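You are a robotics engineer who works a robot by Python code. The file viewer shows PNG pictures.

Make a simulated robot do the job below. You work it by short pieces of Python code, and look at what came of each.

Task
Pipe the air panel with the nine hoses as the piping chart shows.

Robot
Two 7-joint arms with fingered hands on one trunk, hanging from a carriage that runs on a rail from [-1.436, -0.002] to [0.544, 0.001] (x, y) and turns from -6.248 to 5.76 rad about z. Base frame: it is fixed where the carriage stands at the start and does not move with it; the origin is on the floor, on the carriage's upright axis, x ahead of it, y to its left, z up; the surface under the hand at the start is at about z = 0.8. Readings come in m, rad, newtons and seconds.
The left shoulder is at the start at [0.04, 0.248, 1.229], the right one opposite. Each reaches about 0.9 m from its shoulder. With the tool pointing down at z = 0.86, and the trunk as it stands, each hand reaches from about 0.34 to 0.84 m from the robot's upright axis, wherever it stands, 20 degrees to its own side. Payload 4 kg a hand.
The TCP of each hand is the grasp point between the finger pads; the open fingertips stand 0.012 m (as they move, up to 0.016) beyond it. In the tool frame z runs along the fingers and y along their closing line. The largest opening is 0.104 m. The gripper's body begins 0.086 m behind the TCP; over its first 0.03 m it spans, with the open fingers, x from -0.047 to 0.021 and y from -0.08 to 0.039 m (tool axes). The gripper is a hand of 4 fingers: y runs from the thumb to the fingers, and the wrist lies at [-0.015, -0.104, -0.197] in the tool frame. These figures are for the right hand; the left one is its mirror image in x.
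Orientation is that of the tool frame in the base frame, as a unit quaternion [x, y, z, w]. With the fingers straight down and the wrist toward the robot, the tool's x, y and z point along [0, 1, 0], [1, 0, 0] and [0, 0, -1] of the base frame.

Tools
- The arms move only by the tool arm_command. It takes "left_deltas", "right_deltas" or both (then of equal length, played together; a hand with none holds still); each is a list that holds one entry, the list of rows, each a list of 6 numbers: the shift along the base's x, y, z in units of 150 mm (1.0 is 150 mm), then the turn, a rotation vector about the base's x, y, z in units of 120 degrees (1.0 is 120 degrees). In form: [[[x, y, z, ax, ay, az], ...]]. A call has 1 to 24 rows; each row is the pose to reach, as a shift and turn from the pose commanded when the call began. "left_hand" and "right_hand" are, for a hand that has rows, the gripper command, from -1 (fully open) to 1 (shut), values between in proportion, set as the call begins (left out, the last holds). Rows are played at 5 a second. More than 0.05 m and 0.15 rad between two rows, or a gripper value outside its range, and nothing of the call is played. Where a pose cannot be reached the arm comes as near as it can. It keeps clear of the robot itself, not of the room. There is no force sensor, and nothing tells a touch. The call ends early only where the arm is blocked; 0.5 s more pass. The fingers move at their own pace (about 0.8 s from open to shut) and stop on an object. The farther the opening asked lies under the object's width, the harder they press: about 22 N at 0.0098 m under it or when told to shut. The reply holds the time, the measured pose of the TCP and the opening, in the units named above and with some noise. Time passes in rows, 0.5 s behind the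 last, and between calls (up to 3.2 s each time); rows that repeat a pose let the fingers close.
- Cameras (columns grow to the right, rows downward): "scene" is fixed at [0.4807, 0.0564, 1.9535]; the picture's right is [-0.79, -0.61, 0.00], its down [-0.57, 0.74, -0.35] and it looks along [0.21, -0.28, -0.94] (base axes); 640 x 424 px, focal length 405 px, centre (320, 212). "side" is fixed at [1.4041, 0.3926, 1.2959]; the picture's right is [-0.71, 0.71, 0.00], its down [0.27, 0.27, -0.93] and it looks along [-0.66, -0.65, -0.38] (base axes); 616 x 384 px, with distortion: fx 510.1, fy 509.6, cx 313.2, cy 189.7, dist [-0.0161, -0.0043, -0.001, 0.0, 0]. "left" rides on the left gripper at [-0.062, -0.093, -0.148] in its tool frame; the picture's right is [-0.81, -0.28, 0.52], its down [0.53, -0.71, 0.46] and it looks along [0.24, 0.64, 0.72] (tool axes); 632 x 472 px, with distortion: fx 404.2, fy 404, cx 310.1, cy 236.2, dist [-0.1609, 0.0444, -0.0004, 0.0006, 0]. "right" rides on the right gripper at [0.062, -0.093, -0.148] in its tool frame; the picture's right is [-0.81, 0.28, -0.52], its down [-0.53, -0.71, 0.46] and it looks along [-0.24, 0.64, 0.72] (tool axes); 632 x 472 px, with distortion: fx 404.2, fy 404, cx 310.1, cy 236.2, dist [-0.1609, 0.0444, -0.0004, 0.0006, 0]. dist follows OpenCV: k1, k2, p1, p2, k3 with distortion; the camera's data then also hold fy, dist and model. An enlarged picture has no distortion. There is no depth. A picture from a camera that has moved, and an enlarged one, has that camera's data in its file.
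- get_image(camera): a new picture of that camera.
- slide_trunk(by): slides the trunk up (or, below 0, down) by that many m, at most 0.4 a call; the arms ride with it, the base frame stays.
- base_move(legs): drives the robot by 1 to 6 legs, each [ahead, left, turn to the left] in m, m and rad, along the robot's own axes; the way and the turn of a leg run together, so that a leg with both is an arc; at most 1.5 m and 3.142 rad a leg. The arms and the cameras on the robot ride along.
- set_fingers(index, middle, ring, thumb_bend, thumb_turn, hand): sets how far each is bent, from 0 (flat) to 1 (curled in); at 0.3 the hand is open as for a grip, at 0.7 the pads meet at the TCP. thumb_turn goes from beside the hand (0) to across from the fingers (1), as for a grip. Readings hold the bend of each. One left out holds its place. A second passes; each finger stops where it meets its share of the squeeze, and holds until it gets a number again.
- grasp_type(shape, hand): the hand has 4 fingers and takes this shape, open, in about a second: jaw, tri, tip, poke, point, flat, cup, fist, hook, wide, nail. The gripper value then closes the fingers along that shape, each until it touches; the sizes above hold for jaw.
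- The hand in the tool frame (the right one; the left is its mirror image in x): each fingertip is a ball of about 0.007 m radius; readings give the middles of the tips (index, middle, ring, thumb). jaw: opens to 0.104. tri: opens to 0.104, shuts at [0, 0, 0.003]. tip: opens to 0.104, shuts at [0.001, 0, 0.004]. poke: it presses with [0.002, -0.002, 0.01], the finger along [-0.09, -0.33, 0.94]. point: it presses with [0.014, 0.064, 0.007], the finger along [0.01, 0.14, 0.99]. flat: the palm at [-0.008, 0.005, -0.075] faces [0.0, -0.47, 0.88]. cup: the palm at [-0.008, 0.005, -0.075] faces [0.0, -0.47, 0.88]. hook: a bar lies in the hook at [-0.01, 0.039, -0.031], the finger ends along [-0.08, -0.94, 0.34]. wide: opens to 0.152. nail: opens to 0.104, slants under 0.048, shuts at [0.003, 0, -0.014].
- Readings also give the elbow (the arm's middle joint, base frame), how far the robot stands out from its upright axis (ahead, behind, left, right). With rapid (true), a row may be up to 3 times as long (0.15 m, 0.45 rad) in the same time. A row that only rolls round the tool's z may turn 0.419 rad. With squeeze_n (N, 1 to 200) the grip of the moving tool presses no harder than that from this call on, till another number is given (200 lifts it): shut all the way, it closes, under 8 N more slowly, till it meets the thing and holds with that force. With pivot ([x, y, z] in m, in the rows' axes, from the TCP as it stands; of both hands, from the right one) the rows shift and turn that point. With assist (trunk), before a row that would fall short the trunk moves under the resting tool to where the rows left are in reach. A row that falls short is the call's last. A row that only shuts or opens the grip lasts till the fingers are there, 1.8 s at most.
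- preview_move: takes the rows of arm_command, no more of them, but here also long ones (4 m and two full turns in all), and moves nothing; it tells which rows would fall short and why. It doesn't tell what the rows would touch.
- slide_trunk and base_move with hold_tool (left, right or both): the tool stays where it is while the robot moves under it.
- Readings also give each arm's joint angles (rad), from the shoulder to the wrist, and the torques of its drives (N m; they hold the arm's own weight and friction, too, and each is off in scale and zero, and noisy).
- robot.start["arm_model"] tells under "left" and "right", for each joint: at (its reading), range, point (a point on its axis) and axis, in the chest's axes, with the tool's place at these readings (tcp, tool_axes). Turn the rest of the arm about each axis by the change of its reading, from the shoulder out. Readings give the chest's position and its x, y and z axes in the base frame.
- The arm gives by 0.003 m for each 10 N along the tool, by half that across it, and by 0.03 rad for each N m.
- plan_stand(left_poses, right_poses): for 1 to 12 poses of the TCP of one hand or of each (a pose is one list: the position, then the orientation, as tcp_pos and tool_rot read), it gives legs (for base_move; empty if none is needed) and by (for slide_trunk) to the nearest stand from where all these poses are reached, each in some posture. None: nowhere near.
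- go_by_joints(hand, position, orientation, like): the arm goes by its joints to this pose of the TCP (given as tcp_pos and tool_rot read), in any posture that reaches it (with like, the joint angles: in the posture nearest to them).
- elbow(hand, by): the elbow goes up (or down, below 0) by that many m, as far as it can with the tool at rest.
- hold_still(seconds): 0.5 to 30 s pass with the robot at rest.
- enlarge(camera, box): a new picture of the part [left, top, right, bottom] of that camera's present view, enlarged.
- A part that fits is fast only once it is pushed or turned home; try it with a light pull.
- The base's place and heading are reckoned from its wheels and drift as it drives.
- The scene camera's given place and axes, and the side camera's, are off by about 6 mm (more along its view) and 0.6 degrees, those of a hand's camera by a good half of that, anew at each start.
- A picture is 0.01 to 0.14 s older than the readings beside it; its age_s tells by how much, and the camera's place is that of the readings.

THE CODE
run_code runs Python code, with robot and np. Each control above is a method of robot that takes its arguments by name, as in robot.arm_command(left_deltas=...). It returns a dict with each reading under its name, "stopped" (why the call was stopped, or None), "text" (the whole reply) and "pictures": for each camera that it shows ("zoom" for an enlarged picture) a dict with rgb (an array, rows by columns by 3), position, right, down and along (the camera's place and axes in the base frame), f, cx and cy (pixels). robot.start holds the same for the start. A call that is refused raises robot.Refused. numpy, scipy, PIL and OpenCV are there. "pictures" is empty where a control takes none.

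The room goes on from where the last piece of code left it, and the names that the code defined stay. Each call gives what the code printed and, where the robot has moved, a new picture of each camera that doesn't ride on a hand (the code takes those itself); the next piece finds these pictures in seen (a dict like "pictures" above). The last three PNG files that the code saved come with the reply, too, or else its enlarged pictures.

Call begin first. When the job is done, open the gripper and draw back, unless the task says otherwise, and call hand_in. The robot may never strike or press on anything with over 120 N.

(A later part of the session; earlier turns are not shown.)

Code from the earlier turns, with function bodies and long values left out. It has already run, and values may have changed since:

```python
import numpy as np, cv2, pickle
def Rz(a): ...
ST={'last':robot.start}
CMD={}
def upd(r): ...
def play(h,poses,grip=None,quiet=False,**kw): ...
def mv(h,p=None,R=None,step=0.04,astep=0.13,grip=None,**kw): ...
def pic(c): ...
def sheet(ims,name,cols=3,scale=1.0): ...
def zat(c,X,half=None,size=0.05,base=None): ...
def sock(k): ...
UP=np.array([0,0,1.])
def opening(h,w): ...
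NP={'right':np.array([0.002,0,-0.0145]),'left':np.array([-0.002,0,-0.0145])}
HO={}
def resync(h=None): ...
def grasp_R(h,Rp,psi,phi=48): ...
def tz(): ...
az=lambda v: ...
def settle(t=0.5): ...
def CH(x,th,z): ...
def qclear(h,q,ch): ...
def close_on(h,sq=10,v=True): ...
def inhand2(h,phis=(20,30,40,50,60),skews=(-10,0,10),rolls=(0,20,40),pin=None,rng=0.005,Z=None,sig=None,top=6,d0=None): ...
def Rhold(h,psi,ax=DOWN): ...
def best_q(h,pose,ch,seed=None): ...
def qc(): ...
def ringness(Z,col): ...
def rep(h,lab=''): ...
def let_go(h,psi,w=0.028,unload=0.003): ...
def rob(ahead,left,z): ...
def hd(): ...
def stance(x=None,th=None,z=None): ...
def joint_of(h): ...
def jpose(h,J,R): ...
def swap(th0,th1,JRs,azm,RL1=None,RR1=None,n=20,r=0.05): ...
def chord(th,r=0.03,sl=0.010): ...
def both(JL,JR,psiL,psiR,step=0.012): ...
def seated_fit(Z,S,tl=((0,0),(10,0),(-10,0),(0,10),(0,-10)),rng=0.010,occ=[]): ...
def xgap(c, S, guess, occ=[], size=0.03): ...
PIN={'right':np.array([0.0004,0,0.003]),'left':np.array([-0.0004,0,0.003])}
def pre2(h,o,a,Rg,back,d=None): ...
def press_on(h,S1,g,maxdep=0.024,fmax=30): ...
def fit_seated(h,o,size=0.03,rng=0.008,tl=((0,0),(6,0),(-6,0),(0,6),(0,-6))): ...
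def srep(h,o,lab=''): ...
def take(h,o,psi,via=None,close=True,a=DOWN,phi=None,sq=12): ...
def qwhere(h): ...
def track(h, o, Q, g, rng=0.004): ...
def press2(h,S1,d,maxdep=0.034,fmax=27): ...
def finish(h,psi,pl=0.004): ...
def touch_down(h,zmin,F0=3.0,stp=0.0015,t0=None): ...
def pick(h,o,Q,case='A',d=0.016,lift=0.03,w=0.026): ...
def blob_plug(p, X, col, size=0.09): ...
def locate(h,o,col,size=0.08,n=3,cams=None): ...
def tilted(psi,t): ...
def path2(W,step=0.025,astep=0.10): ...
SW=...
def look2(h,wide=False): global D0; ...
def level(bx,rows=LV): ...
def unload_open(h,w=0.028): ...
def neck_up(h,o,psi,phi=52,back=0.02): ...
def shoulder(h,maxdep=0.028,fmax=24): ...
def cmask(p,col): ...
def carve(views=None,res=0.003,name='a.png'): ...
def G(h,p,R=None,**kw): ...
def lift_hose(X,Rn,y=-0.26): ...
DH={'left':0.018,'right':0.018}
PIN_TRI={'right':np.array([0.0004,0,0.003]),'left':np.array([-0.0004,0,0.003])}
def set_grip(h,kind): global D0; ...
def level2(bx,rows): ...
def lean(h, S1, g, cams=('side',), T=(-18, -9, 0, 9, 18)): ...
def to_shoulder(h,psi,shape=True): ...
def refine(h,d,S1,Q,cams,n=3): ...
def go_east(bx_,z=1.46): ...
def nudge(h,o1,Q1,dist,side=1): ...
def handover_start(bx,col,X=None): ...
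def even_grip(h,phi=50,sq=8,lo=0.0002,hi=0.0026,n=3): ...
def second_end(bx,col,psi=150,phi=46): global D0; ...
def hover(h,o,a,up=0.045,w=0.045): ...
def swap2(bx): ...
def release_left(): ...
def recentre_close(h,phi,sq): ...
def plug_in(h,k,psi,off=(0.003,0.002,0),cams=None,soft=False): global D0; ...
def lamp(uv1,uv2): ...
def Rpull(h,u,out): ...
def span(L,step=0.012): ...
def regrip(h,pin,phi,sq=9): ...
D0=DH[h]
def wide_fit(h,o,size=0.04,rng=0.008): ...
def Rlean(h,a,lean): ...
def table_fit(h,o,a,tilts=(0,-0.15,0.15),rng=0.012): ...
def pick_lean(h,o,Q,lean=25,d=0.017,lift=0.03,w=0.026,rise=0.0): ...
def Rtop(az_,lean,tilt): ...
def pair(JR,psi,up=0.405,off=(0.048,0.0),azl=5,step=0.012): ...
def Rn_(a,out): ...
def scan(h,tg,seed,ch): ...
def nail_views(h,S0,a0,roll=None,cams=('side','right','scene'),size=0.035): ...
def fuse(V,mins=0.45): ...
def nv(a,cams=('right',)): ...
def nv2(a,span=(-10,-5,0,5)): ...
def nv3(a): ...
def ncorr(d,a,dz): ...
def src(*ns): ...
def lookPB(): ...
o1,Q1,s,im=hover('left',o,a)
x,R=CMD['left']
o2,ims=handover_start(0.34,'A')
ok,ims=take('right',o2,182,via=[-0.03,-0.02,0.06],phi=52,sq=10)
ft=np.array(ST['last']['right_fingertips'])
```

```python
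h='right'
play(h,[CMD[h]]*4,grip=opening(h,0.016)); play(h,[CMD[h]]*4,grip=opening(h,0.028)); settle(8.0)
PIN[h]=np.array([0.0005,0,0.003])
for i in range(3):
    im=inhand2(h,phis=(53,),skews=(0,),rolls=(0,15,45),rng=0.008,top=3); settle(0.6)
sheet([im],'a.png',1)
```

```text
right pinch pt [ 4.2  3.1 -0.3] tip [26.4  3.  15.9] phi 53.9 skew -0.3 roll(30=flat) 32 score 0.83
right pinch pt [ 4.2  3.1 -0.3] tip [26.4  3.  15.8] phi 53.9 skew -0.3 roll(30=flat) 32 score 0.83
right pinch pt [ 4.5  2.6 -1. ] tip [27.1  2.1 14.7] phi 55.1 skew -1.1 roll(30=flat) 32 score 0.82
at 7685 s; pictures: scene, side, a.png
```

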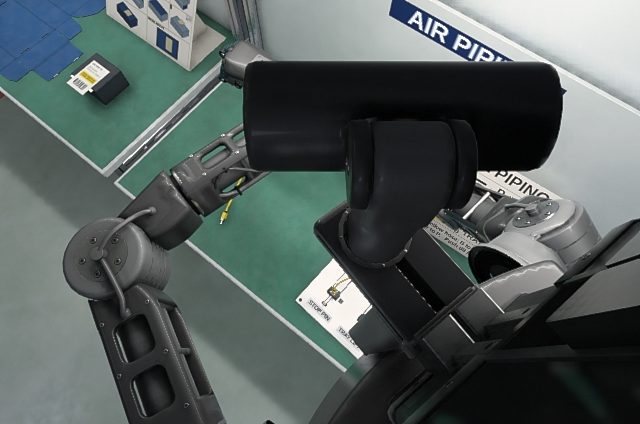

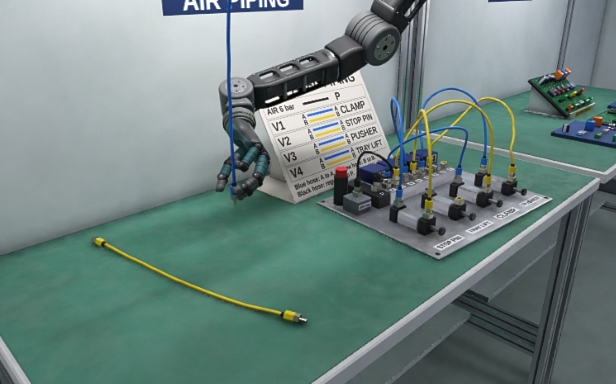

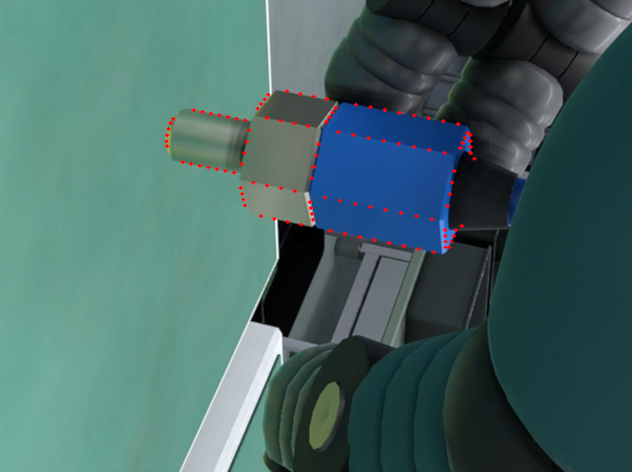

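```python
ok,ims=recentre_close(h,53,9); ft=np.array(ST['last']['right_fingertips']); print(ok,ft*1000,'index-middle',round((ft[0,1]-ft[1,1])*1000,1))
sheet(ims[-3:],'a.png',3,scale=0.8)
```

```text
right pinch pt [0.5 0.5 7.4] tip [22.7  0.3 23.6] phi 53.8 skew -0.5 roll(30=flat) 30 score 0.81
right pinch pt [0.4 0.1 3.5] tip [22.6 -0.1 19.8] phi 53.8 skew -0.5 roll(30=flat) 30 score 0.82
opening 0.0108 [[0.008, 0.0108, 0.0033], [-0.0093, 0.0131, 0.0039], [-0.0254, -0.0042, -0.0648], [-0.0001, -0.01, 0.0019]]
right pinch pt [-2.9 -0.7  8.1] tip [15.2 -0.6 28.7] phi 41.3 skew 0.1 roll(30=flat) 14 score 0.76
True [[  8.   10.8   3.3]
 [ -9.3  13.1   3.9]
 [-25.4  -4.2 -64.8]
 [ -0.1 -10.    1.9]] index-middle -2.3
at 7693 s; pictures: scene, side, a.png
```

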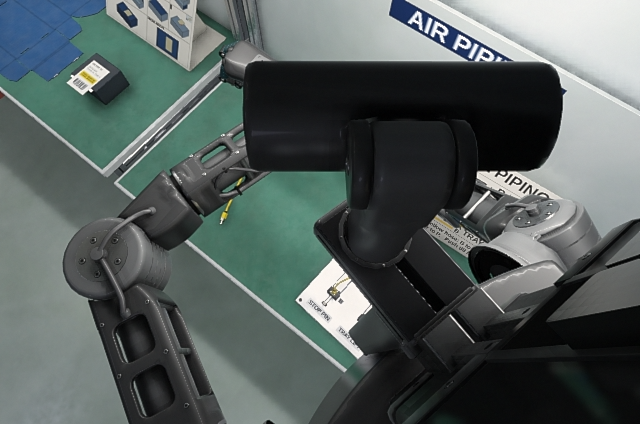

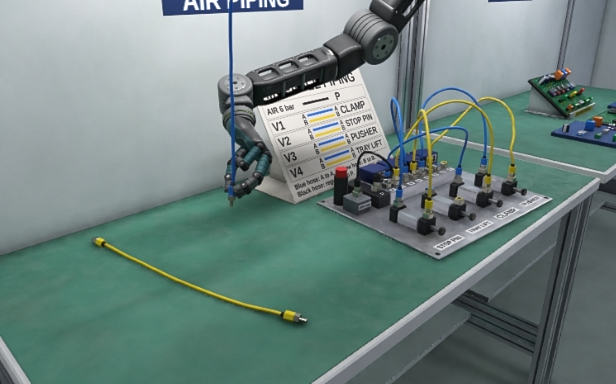

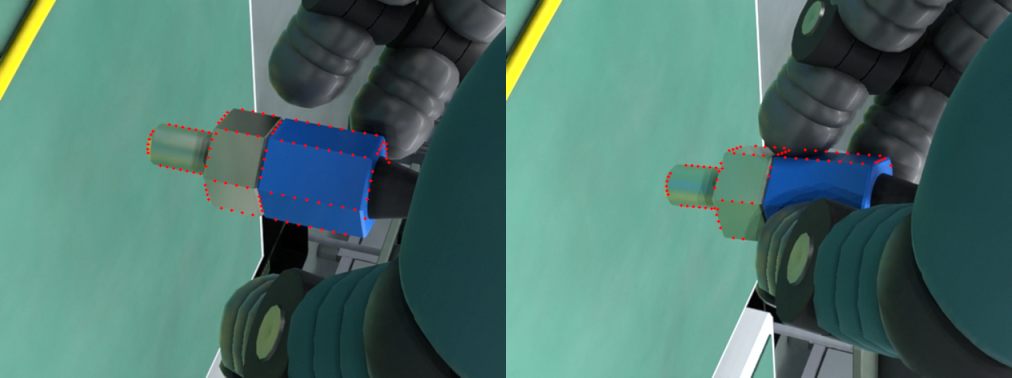

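```python
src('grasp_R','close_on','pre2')
ok,ims=regrip('right',[0.0005,0,0.0018],53); ft=np.array(ST['last']['right_fingertips']); print(ok,'index-middle',round((ft[0,1]-ft[1,1])*1000,1))
sheet(ims[-3:],'a.png',3,scale=0.8)
```

```text
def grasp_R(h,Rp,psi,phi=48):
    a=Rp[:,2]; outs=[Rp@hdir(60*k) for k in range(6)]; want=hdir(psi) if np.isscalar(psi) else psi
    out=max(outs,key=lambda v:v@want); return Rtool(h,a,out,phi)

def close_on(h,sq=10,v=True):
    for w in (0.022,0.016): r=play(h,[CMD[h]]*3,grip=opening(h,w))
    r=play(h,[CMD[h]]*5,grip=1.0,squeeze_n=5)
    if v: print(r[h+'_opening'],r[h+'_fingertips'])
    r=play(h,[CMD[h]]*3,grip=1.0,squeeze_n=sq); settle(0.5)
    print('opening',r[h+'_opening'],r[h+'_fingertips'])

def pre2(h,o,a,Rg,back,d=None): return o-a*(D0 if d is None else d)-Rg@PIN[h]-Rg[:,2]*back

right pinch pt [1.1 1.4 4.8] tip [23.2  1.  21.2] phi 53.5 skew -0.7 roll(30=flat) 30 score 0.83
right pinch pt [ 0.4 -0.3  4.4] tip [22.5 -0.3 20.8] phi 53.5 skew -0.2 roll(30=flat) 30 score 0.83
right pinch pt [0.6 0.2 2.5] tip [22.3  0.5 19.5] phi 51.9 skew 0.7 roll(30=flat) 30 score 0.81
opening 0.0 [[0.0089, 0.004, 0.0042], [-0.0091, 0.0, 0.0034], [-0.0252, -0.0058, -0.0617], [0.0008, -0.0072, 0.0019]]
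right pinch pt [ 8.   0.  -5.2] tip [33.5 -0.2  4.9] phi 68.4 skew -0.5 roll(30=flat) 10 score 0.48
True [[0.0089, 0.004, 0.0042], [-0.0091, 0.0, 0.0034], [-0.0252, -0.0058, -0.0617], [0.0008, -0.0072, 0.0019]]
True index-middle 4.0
at 7708 s; pictures: scene, side, a.png
```

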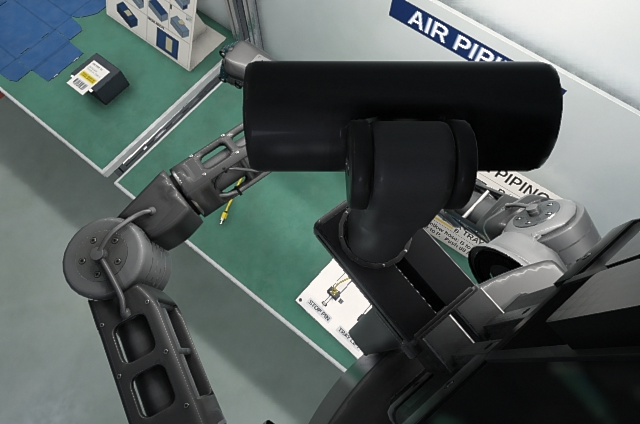

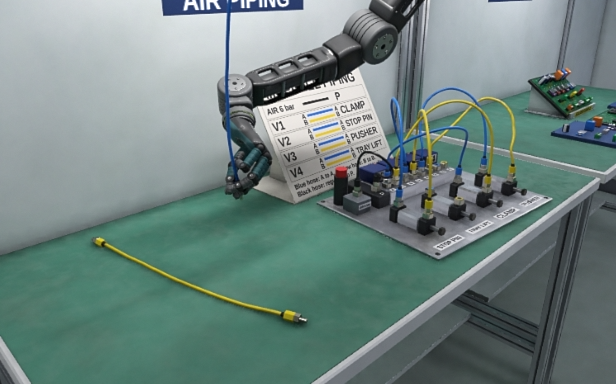

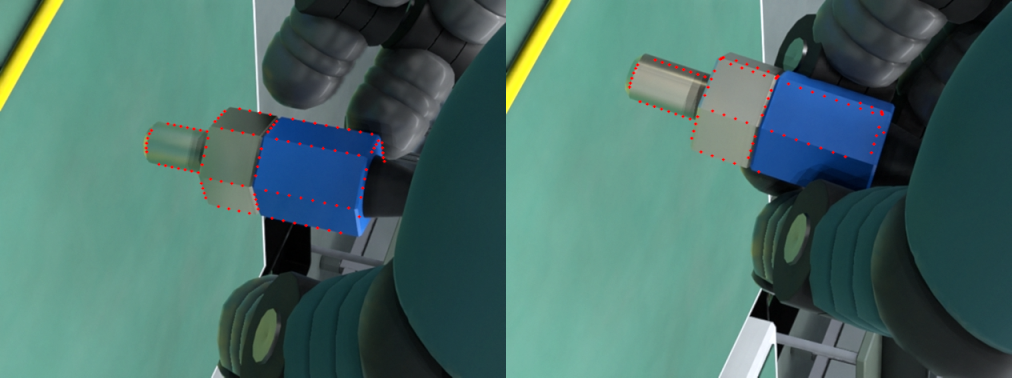

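```python
print(PIN_TRI); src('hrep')
def regrip3(h,pin,phi,dr,sq=9,wait=6):
    global D0
    D0=DH[h]
    play(h,[CMD[h]]*4,grip=opening(h,0.016)); play(h,[CMD[h]]*4,grip=opening(h,0.028)); settle(wait)
    PIN[h]=np.array(pin); inhand2(h,phis=(phi-5,phi+5),skews=(0,),rolls=(0,15,45),rng=0.008,top=3)
    x,R=CMD[h]; ot,Rt=HO[h]; o=x+R@ot; Q=R@Rt; Rg=grasp_R(h,Q@Rz(dr),az(-R[:,2]),phi)
    mv(h,pre2(h,o,Q[:,2],Rg,0.001),Rg,step=0.003,astep=0.04); settle(1.5)
    for i in range(5):
        im=inhand2(h,phis=(phi,),skews=(0,),rolls=(0,15,45),rng=0.007,top=3); ot,Rt=HO[h]; d=ot-Rt[:,2]*D0-PIN[h]
        if np.linalg.norm(d*[1,0.4,1])<0.0007 or ST['sc']<0.5: break
        mv(h,CMD[h][0]+CMD[h][1]@d*0.9,step=0.003); settle(0.9)
    if ST['sc']<0.5 or np.linalg.norm(d*[1,0.4,1])>0.0014: return False,[im]
    close_on(h,sq,v=False); im2=look2(h); ft=np.array(ST['last'][h+'_fingertips']); dy=ft[0,1]-ft[1,1]; print('index-middle',round(dy*1000,1))
    return (0.0023<dy<0.006 and ST['last'][h+'_opening']>0.005),[im,im2]
ok,ims=regrip3('right',[0.0005,0,0.003],50,8); print(ok)
sheet(ims[-3:],'a.png',3,scale=0.8)
```

```text
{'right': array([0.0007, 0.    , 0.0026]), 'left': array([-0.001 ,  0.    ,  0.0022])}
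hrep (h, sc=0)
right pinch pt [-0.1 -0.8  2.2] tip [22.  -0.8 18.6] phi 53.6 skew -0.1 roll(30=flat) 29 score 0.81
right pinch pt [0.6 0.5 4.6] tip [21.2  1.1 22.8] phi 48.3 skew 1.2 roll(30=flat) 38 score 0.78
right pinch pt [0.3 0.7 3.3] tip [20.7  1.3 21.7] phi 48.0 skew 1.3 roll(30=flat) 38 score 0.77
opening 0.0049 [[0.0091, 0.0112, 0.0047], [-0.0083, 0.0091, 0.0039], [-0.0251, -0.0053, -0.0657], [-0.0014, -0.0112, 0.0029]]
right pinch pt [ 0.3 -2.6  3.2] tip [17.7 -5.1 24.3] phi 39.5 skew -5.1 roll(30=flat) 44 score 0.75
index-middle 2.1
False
at 7730 s; pictures: scene, side, a.png
```

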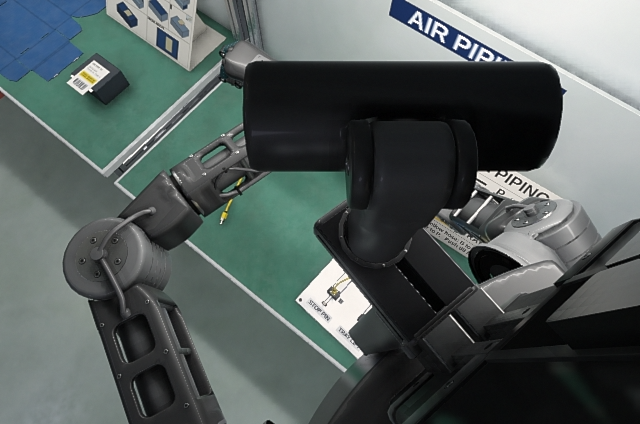

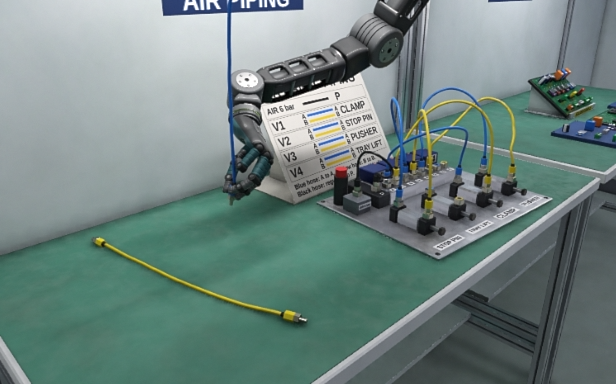

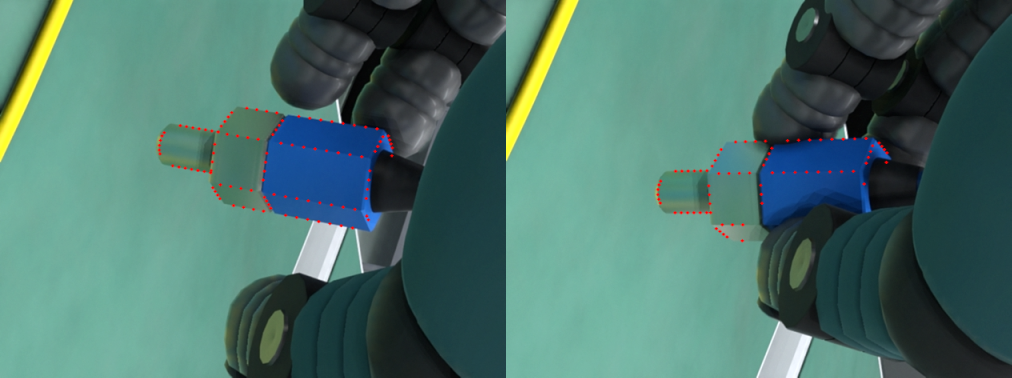

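```python
ok,ims=regrip3('right',[0.0005,0,0.0026],54,8); print(ok)
sheet(ims[-3:],'a.png',3,scale=0.8)
```

```text
right pinch pt [0.9 0.5 3.1] tip [21.5  1.  21.4] phi 48.3 skew 1.1 roll(30=flat) 38 score 0.77
right pinch pt [-1.  -0.9  4.1] tip [21.7 -1.  19.6] phi 55.8 skew -0.3 roll(30=flat) 41 score 0.84
right pinch pt [ 0.5 -1.1  2.3] tip [23.2 -1.3 17.7] phi 55.8 skew -0.4 roll(30=flat) 41 score 0.84
opening 0.0041 [[0.0095, 0.0105, 0.0046], [-0.0091, 0.0089, 0.0043], [-0.0253, -0.0054, -0.0645], [-0.0007, -0.0113, 0.0029]]
right pinch pt [ 1.4 -2.5  3.3] tip [20.6 -7.  22.4] phi 45.2 skew -9.5 roll(30=flat) 46 score 0.8
index-middle 1.6
False
at 7751 s; pictures: scene, side, a.png
```

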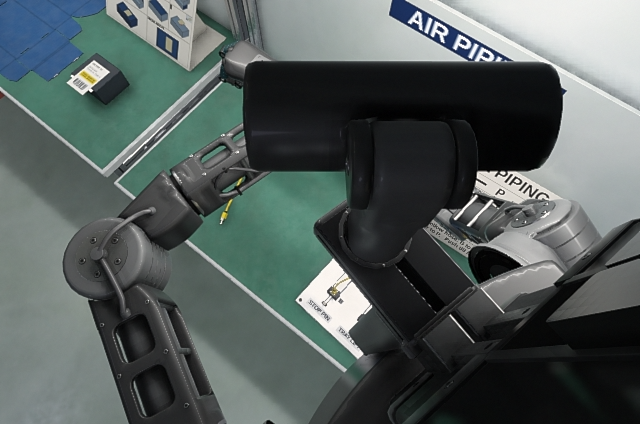

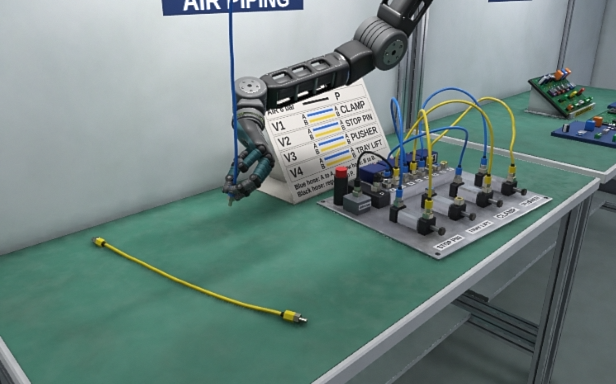

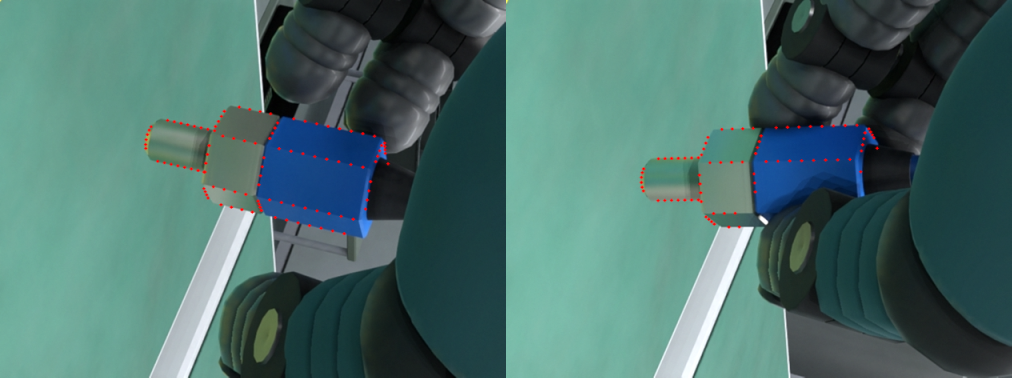

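```python
play('right',[CMD['right']]*3,grip=1.0,squeeze_n=8)
print(SW)
r=swap2(0.34); im=look2('right'); print(ST['last']['right_fingertips'],ST['last']['right_opening'])
sheet([im,pic('side')],'a.png',2)
```

```text
[([0.52, -0.36, 1.01], 195, 8, [0.62, -0.21, 1.335], 78, -30), ([0.45, -0.365, 1.06], 208, 14, [0.67, -0.13, 1.24], 62, -22), ([0.42, -0.36, 1.12], 215, 18, [0.68, -0.1, 1.13], 55, -12), ([0.44, -0.32, 1.22], 215, 22, [0.64, -0.12, 1.03], 55, -5), ([0.46, -0.29, 1.305], 215, 25, [0.56, -0.19, 1.0], 55, 0)]
right pinch pt [ 1.1 -2.1  3.4] tip [19.6 -8.2 22.8] phi 43.8 skew -12.9 roll(30=flat) 47 score 0.79
[[0.0095, 0.0105, 0.0046], [-0.0091, 0.0089, 0.0043], [-0.0247, -0.0041, -0.0653], [-0.0019, -0.0112, 0.0041]] 0.0038
at 7759 s; pictures: scene, side, a.png
```

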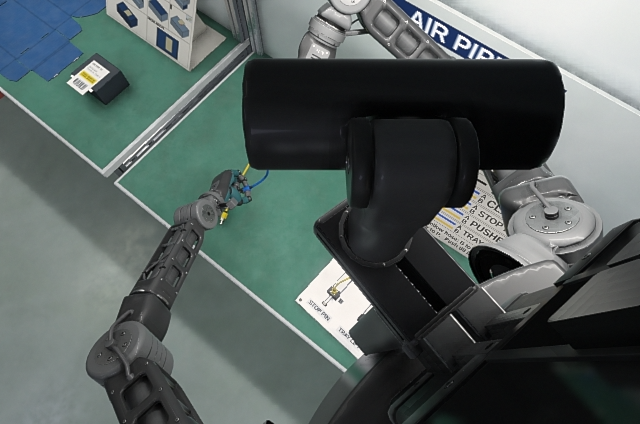

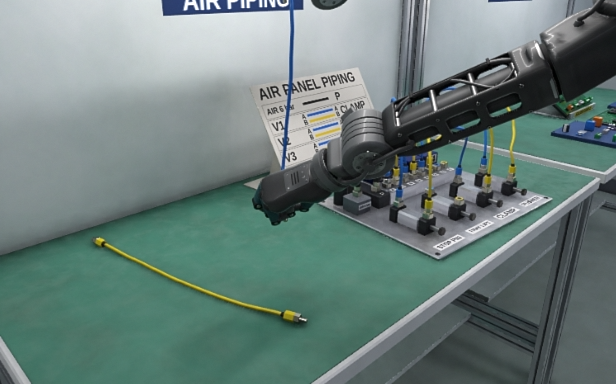

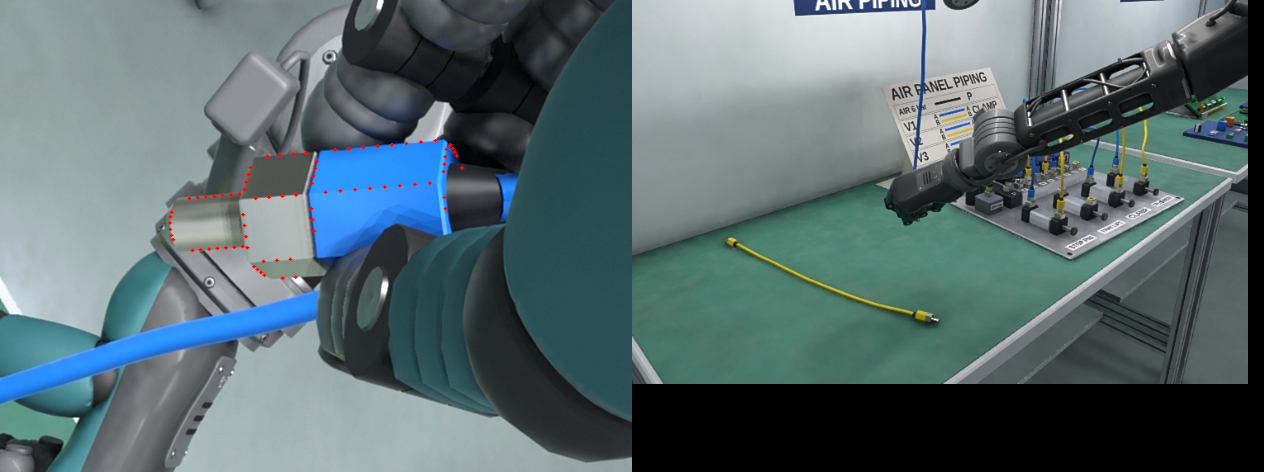

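```python
release_left(); r=upd(robot.elbow(hand='left',by=-0.16)); resync('left'); print(r['left_joint angles'])
o2,ims=locate('left',joint_of('right')+[0.07,0.08,-0.40],'A',0.085,n=2)
print(o2,ST['last']['right_fingertips']); ims.append(look2('right')); sheet(ims,'a.png',3,scale=0.8)
```

```text
released [[0.0095, 0.0105, 0.0046], [-0.0091, 0.0089, 0.0043]]
[[0.0095, 0.0105, 0.0046], [-0.0091, 0.0089, 0.0043]]
[0.997, 0.965, -1.719, 2.061, 0.229, -0.248, -0.291] [[0.0095, 0.0105, 0.0046], [-0.0091, 0.0089, 0.0043]]
[0.003, 0.611, -0.557, 2.058, 0.946, -0.733, -1.607]
  [ 0.8614 -0.2048  0.9213] [0.0008, 0.0008]
  [ 0.8644 -0.2049  0.9235] [0.0005, 0.0005]
[ 0.8629 -0.2049  0.9044] [[0.0095, 0.0105, 0.0046], [-0.0096, 0.0088, 0.0031], [-0.0247, -0.0041, -0.0653], [-0.0023, -0.0111, 0.0029]]
right pinch pt [ 1.5 -2.4  2.8] tip [18.9 -7.6 23.5] phi 40.2 skew -10.7 roll(30=flat) 47 score 0.89
at 7771 s; pictures: scene, side, a.png
```

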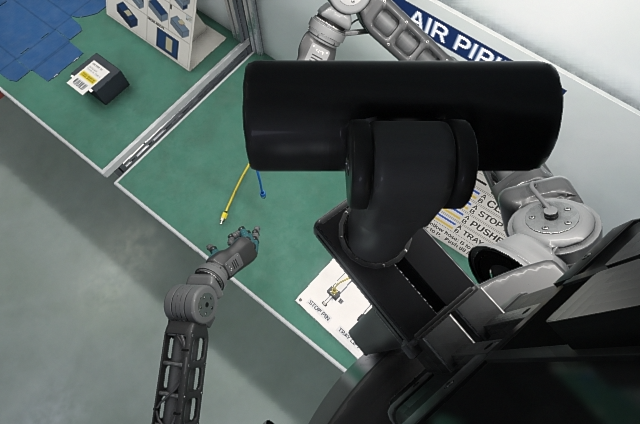

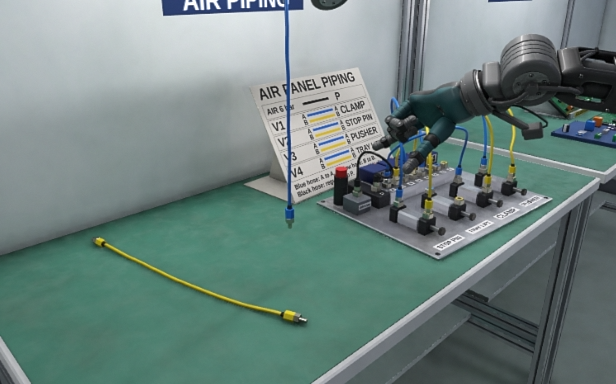

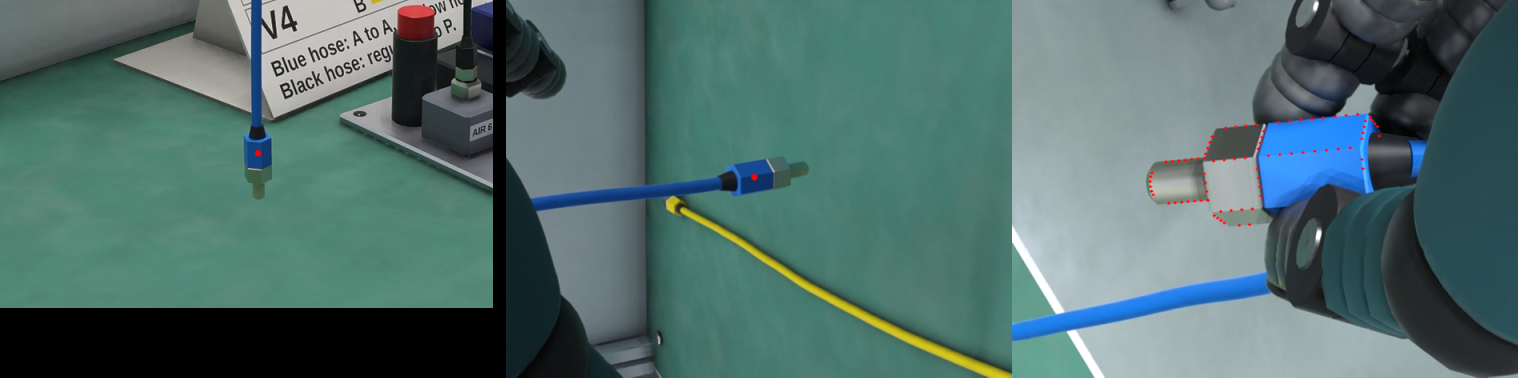

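```python
set_grip('left','tip'); ok,im2=take('left',o2,150,phi=51,sq=200); print(ok,ST['last']['right_fingertips'],ST['last']['left_opening'])
im2.append(look2('right')); sheet(im2[-3:],'a.png',3,scale=0.8)
```

```text
[0.213, 0.241, -0.761, 1.539, 0.848, -0.576, -1.74] [0.183, 0.108]
air [ 0.8606 -0.2042  0.9038] moved [-2.3  0.7 -0.6] [-0.04  0.04 -1.  ] score 0.88 corner az 3
spread [0.1 0.2 0.1]
psi 123 o [ 0.8607 -0.2042  0.9038] [-0.03  0.04 -1.  ]
left pinch pt [ 1.  -1.5  1.1] tip [-22.5  -2.5  19.7] phi 51.7 skew -2.0 roll(30=flat) 32 score 0.81
left pinch pt [-0.3  0.6  4.3] tip [-23.7  -0.3  23. ] phi 51.3 skew -1.8 roll(30=flat) 32 score 0.81
opening 0.0102 [[-0.0015, 0.0114, 0.003], [0.0078, -0.0029, -0.0585], [0.025, -0.0049, -0.0646], [-0.0008, -0.0117, 0.0021]]
left pinch pt [-0.8 -0.8  5.2] tip [-24.   -3.4  24. ] phi 51.1 skew -4.9 roll(30=flat) 32 score 0.8
True [[0.0089, 0.0107, 0.0049], [-0.0087, 0.0089, 0.0035], [-0.0247, -0.0041, -0.0653], [-0.0023, -0.0111, 0.0029]] 0.0102
right pinch pt [ 1.6 -2.9  3.2] tip [ 20.2 -10.   22.2] phi 44.3 skew -14.9 roll(30=flat) 47 score 0.83
at 7789 s; pictures: scene, side, a.png
```

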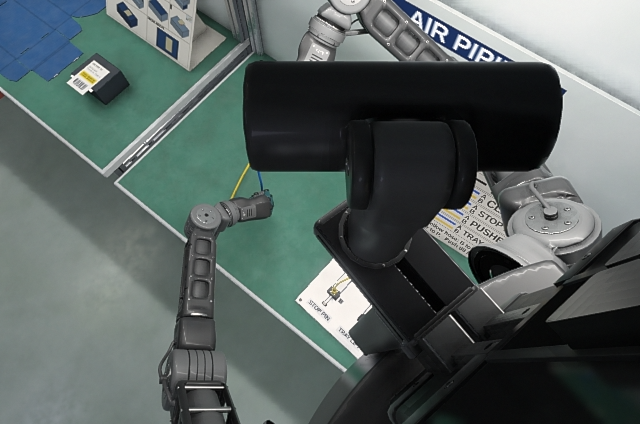

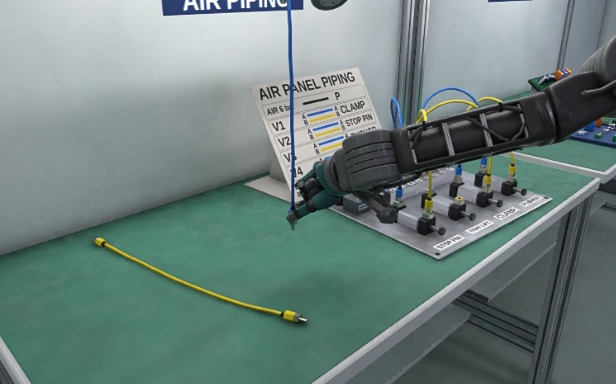

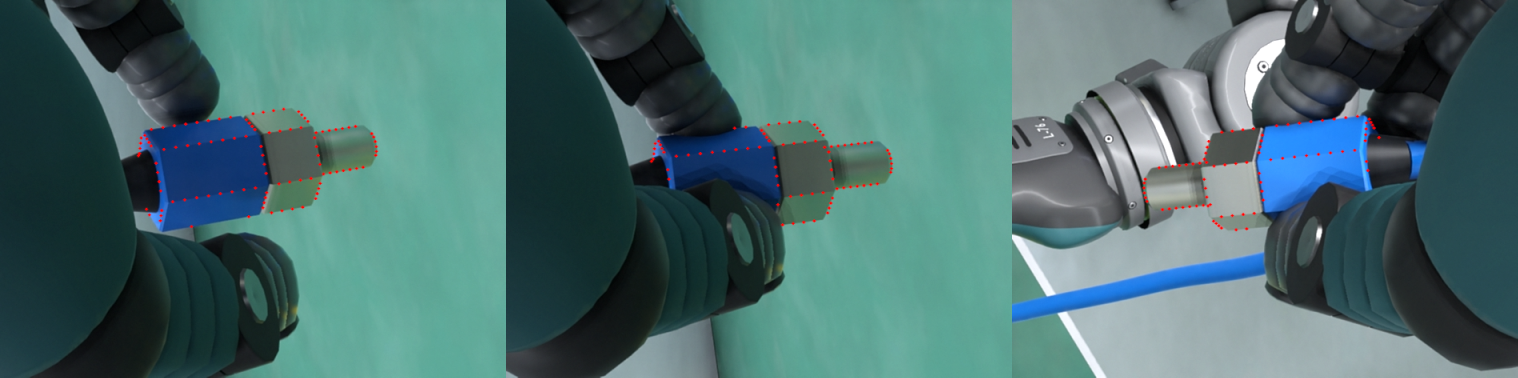

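```python
play('right',[CMD['right']]*2,grip=1.0,squeeze_n=7)
r=level2(0.34,[([0.55,-0.12,1.02],125,0,[0.48,-0.31,1.25],205,15),([0.55,-0.07,1.09],128,0,[0.50,-0.33,1.19],195,5),([0.55,-0.07,1.17],130,0,[0.495,-0.295,1.16],182,0)])
print(ST['last']['left_joint angles'],ST['last']['right_joint angles'],ST['last']['right_elbow'],ST['last']['right_fingertips'],qc())
sheet([look2('left'),look2('right'),pic('side')],'a.png',3,scale=0.8)
```

```text
[0.471, 0.63, -0.583, 1.785, 1.583, -1.007, -1.934] [0.154, 0.688, -0.293, 1.95, 1.335, -0.805, -1.477] [0.3378, -0.4601, 1.204] [[0.0093, 0.0106, 0.0044], [-0.0094, 0.0086, 0.0037], [-0.0247, -0.0041, -0.0653], [-0.0018, -0.0115, 0.0031]] [0.378, 0.127]
left pinch pt [-0.9 -0.9  5.3] tip [-24.4  -3.2  23.8] phi 51.8 skew -4.5 roll(30=flat) 32 score 0.82
right pinch pt [ 1.6 -3.   3.1] tip [18.9 -9.  23.6] phi 40.2 skew -12.8 roll(30=flat) 47 score 0.83
at 7794 s; pictures: scene, side, a.png
```

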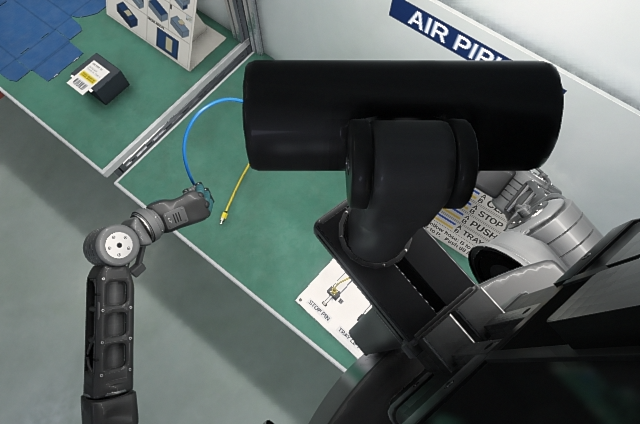

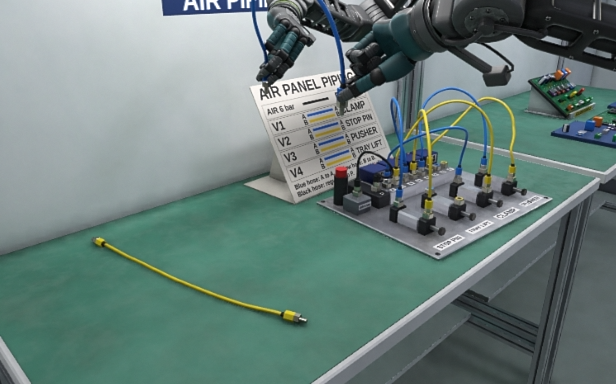

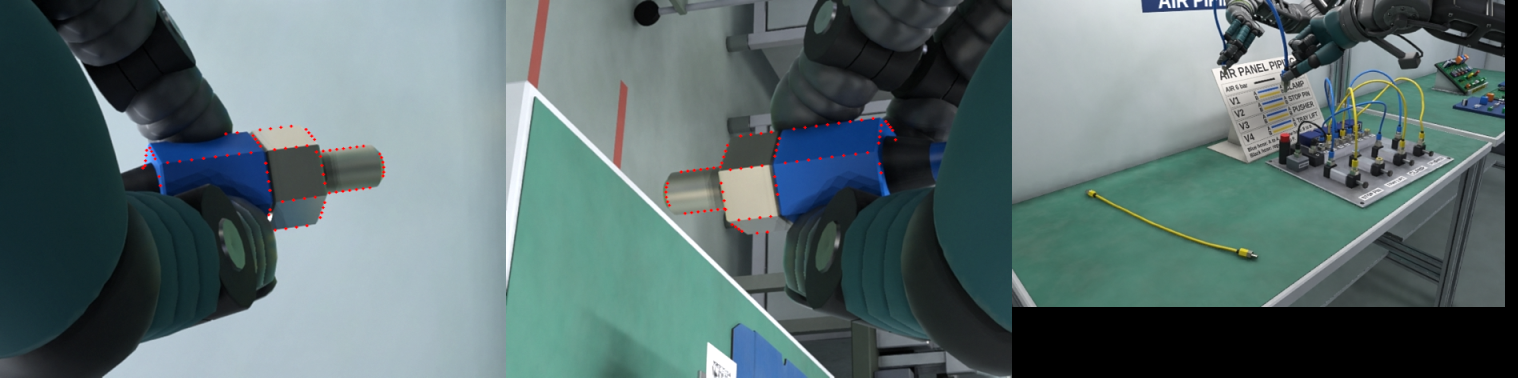

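```python
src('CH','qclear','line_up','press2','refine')
for bx_,th_,z_ in ((-0.18,-25,1.33),(-0.18,-14,1.33),(-0.14,-20,1.33),(-0.10,-25,1.33),(-0.18,-25,1.38),(-0.22,-25,1.33)):
    ch=CH(bx_,th_,z_); print(bx_,th_,z_)
    print('  R in ',best_q('right',jpose('right',sock('V4A')+UP*0.033,Rhold('right',180)),ch))
    print('  R via',best_q('right',jpose('right',[0.215,-0.345,0.97],Rhold('right',185)),ch))
    print('  L hold',best_q('left',jpose('left',[0.36,-0.12,1.14],Rhold('left',125)),ch))
    print('  L in ',best_q('left',jpose('left',sock('TA')+UP*0.033,Rhold('left',105)),ch))
```

```text
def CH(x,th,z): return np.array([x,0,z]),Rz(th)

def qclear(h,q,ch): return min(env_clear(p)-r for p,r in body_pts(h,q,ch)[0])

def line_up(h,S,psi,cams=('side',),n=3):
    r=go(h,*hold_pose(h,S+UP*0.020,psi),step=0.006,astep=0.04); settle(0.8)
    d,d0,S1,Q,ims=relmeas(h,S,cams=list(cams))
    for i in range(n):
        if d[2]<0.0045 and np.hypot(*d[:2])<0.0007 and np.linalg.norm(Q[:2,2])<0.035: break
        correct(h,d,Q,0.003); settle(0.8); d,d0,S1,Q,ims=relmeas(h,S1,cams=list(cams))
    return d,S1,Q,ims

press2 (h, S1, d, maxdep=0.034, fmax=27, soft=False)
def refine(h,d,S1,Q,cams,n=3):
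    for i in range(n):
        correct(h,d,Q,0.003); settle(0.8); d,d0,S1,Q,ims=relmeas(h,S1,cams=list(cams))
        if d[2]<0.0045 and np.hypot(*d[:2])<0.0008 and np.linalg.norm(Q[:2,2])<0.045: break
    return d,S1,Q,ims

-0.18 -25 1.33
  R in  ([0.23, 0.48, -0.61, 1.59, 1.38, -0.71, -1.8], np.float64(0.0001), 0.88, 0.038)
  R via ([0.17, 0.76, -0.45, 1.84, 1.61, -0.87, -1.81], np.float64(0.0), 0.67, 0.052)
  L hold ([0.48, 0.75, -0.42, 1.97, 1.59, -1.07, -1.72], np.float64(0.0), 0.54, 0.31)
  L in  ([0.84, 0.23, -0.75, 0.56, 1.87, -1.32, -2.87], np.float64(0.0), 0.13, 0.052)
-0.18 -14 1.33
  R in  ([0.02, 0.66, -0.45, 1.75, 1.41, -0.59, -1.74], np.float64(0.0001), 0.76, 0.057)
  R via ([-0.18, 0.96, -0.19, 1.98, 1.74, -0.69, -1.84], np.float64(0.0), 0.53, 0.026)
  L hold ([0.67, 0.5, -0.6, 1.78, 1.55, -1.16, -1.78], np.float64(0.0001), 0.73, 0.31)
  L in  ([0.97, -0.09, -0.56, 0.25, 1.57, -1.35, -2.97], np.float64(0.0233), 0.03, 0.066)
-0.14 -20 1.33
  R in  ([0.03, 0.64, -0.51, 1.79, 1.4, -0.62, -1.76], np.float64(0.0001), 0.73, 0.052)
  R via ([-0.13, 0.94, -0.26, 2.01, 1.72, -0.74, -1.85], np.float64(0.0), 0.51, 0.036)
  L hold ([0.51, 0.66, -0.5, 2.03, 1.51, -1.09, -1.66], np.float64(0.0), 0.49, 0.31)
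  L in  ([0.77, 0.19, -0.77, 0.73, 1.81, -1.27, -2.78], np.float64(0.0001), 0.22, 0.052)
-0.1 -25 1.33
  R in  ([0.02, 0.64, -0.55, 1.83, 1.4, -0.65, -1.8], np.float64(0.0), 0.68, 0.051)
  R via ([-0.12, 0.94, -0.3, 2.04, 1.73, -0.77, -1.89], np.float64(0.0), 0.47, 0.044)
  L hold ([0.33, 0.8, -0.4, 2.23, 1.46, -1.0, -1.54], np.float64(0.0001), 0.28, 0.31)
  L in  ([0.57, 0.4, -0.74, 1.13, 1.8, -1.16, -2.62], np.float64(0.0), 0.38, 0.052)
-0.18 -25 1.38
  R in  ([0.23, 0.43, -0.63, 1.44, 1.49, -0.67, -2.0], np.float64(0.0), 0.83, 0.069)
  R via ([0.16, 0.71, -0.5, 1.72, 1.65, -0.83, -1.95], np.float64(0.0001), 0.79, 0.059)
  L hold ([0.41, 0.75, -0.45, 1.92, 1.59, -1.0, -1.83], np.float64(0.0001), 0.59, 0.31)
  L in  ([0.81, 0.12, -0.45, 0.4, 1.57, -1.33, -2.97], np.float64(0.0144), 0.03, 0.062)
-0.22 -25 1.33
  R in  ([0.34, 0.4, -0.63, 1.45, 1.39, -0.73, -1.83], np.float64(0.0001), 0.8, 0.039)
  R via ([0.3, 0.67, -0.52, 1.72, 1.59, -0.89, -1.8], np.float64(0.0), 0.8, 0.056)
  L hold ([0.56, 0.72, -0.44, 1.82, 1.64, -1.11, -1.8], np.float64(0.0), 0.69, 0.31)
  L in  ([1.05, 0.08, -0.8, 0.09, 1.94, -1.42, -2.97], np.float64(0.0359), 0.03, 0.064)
at 7794 s; pictures: none, as the robot has not moved
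```

```python
r=upd(robot.elbow(hand='right',by=-0.05)); resync('right'); print(r['right_joint angles'],r['right_elbow'],qwhere('right'),r['right_fingertips'])
ch=CH(-0.10,hd(),tz()); q=np.array(r['right_joint angles'])
print([round(qclear('right',q,CH(x_,hd(),tz())),3) for x_ in np.arange(0.3,-0.12,-0.05)])
```

```text
[0.089, 0.368, -0.061, 1.948, 1.175, -1.093, -1.595] [0.3494, -0.3748, 1.1521] [(0.167, [0.347, -0.375, 1.151], 0.06, 2), (0.183, [0.457, -0.384, 1.19], 0.055, 3), (0.197, [0.679, -0.403, 1.268], 0.055, 5)] [[0.0093, 0.0106, 0.0044], [-0.0094, 0.0086, 0.0037], [-0.0247, -0.0041, -0.0653], [-0.0018, -0.0115, 0.0031]]
[np.float64(0.166), np.float64(0.166), np.float64(0.166), np.float64(0.168), np.float64(0.181), np.float64(0.173), np.float64(0.148), np.float64(0.131), np.float64(0.124)]
at 7795 s; pictures: scene, side
```

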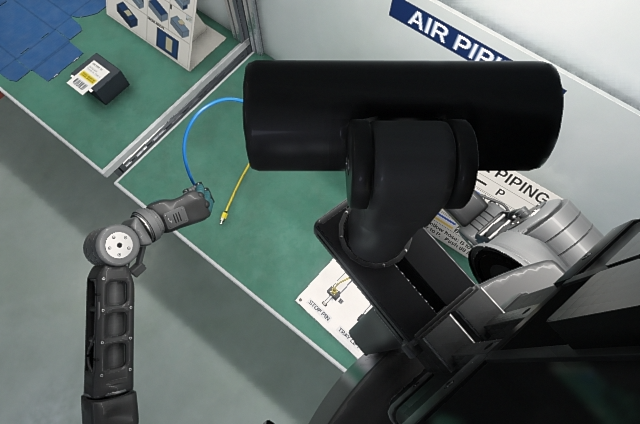

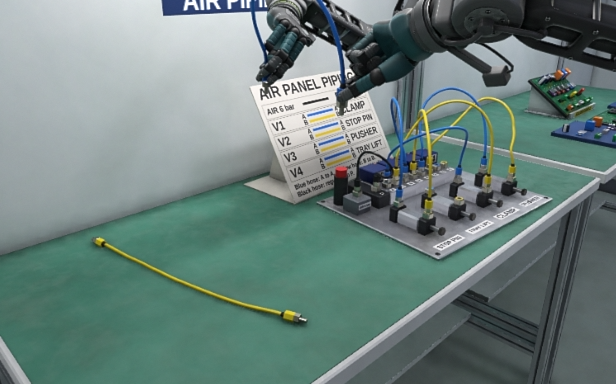

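```python
stance(-0.11,-25); print(joint_of('left'),joint_of('right'),qwhere('right'),ST['last']['right_fingertips'],ST['last']['left_opening'])
both([0.40,-0.15,1.20],[0.27,-0.365,1.19],122,180,step=0.015); print(ST['last']['right_elbow'],qwhere('right'),ST['last']['right_joint angles'])
sheet([look2('left'),look2('right'),pic('side')],'a.png',3,scale=0.8)
```

```text
stance [-0.1139, 0.0022, -0.434] 1.4505 [0.322, 0.108]
[ 0.4137 -0.1667  1.1688] [ 0.3174 -0.3825  1.162 ] [(0.108, [-0.069, -0.4, 1.189], 0.055, 3), (0.126, [0.037, -0.428, 1.228], 0.055, 4), (0.139, [-0.175, -0.371, 1.151], 0.06, 2)] [[0.0093, 0.0106, 0.0044], [-0.0098, 0.0079, 0.0033], [-0.0247, -0.0041, -0.0653], [-0.0018, -0.0115, 0.0031]] 0.01
[-0.1918, -0.4001, 1.1673] [(0.085, [-0.09, -0.421, 1.211], 0.055, 3), (0.101, [0.014, -0.443, 1.259], 0.055, 4), (0.12, [-0.194, -0.398, 1.164], 0.06, 2)] [0.075, 0.475, -0.028, 2.061, 1.318, -1.269, -1.555]
left pinch pt [-1.4 -2.4  4.4] tip [-23.8  -2.   24.4] phi 48.4 skew 0.8 roll(30=flat) 33 score 0.79
right pinch pt [ 1.7 -2.9  3.1] tip [19.  -9.4 23.5] phi 40.5 skew -13.7 roll(30=flat) 47 score 0.79
at 7801 s; pictures: scene, side, a.png
```

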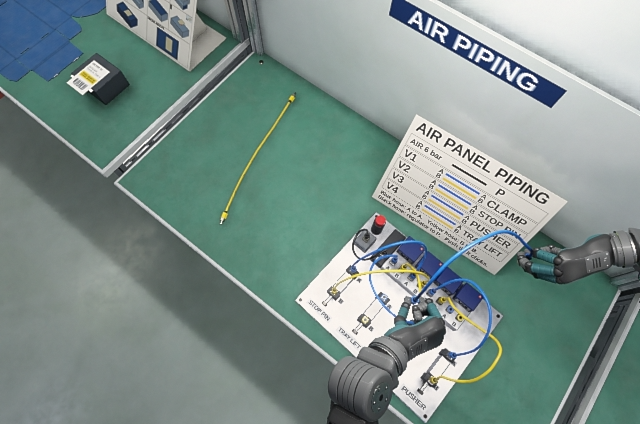

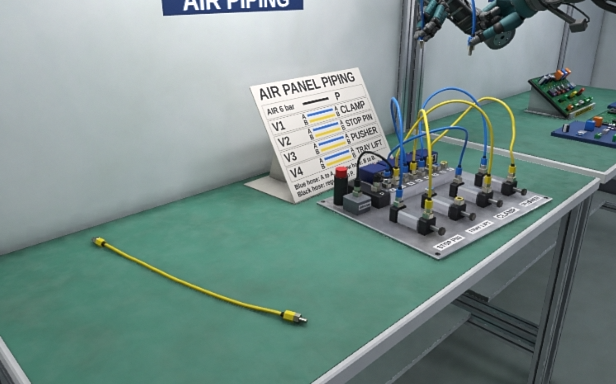

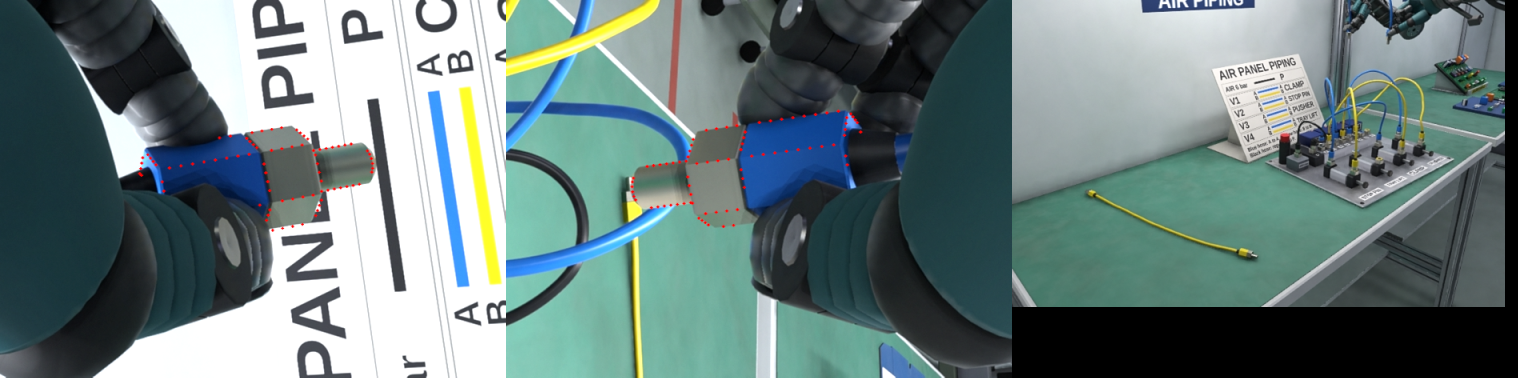

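```python
both([0.36,-0.17,1.24],[0.205,-0.365,1.17],122,182,step=0.015); print(qwhere('right'))
stance(None,None,1.36); print(qwhere('right'),qwhere('left'))
both([0.35,-0.18,1.15],[0.205,-0.365,1.00],122,182,step=0.012); print(qwhere('right'),ST['last']['right_fingertips'])
V=sock('V4A')
sheet([zat('right',V+UP*0.06,size=0.10),zat('scene',V+UP*0.08,size=0.16),zat('side',V+UP*0.1,size=0.16),pic('right'),pic('left'),look2('right')],'a.png',3,scale=0.8)
```

```text
[(0.075, [-0.05, -0.439, 1.244], 0.055, 4), (0.102, [-0.155, -0.409, 1.205], 0.055, 3), (0.11, [0.059, -0.47, 1.285], 0.055, 5)]
stance [-0.1139, 0.0022, -0.434] 1.3595 [0.318, 0.048]
[(0.048, [-0.26, -0.378, 1.076], 0.06, 2), (0.074, [-0.05, -0.44, 1.155], 0.055, 4), (0.103, [-0.155, -0.409, 1.115], 0.055, 3)] [(0.318, [0.357, 0.007, 1.191], 0.025, 6), (0.344, [0.349, -0.062, 1.241], 0.04, 7), (0.365, [0.334, 0.105, 1.238], 0.055, 4)]
[(0.04, [-0.272, -0.356, 1.07], 0.06, 2), (0.08, [-0.054, -0.433, 1.1], 0.055, 4), (0.109, [-0.163, -0.394, 1.085], 0.055, 3)] [[0.0093, 0.0111, 0.0052], [-0.0098, 0.0079, 0.0033], [-0.0247, -0.0041, -0.0653], [-0.0018, -0.0115, 0.0031]]
right pinch pt [ 2.4 -3.2  2.2] tip [ 19.6 -10.9  22.2] phi 40.8 skew -16.2 roll(30=flat) 46 score 0.78
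at 7808 s; pictures: scene, side, a.png
```

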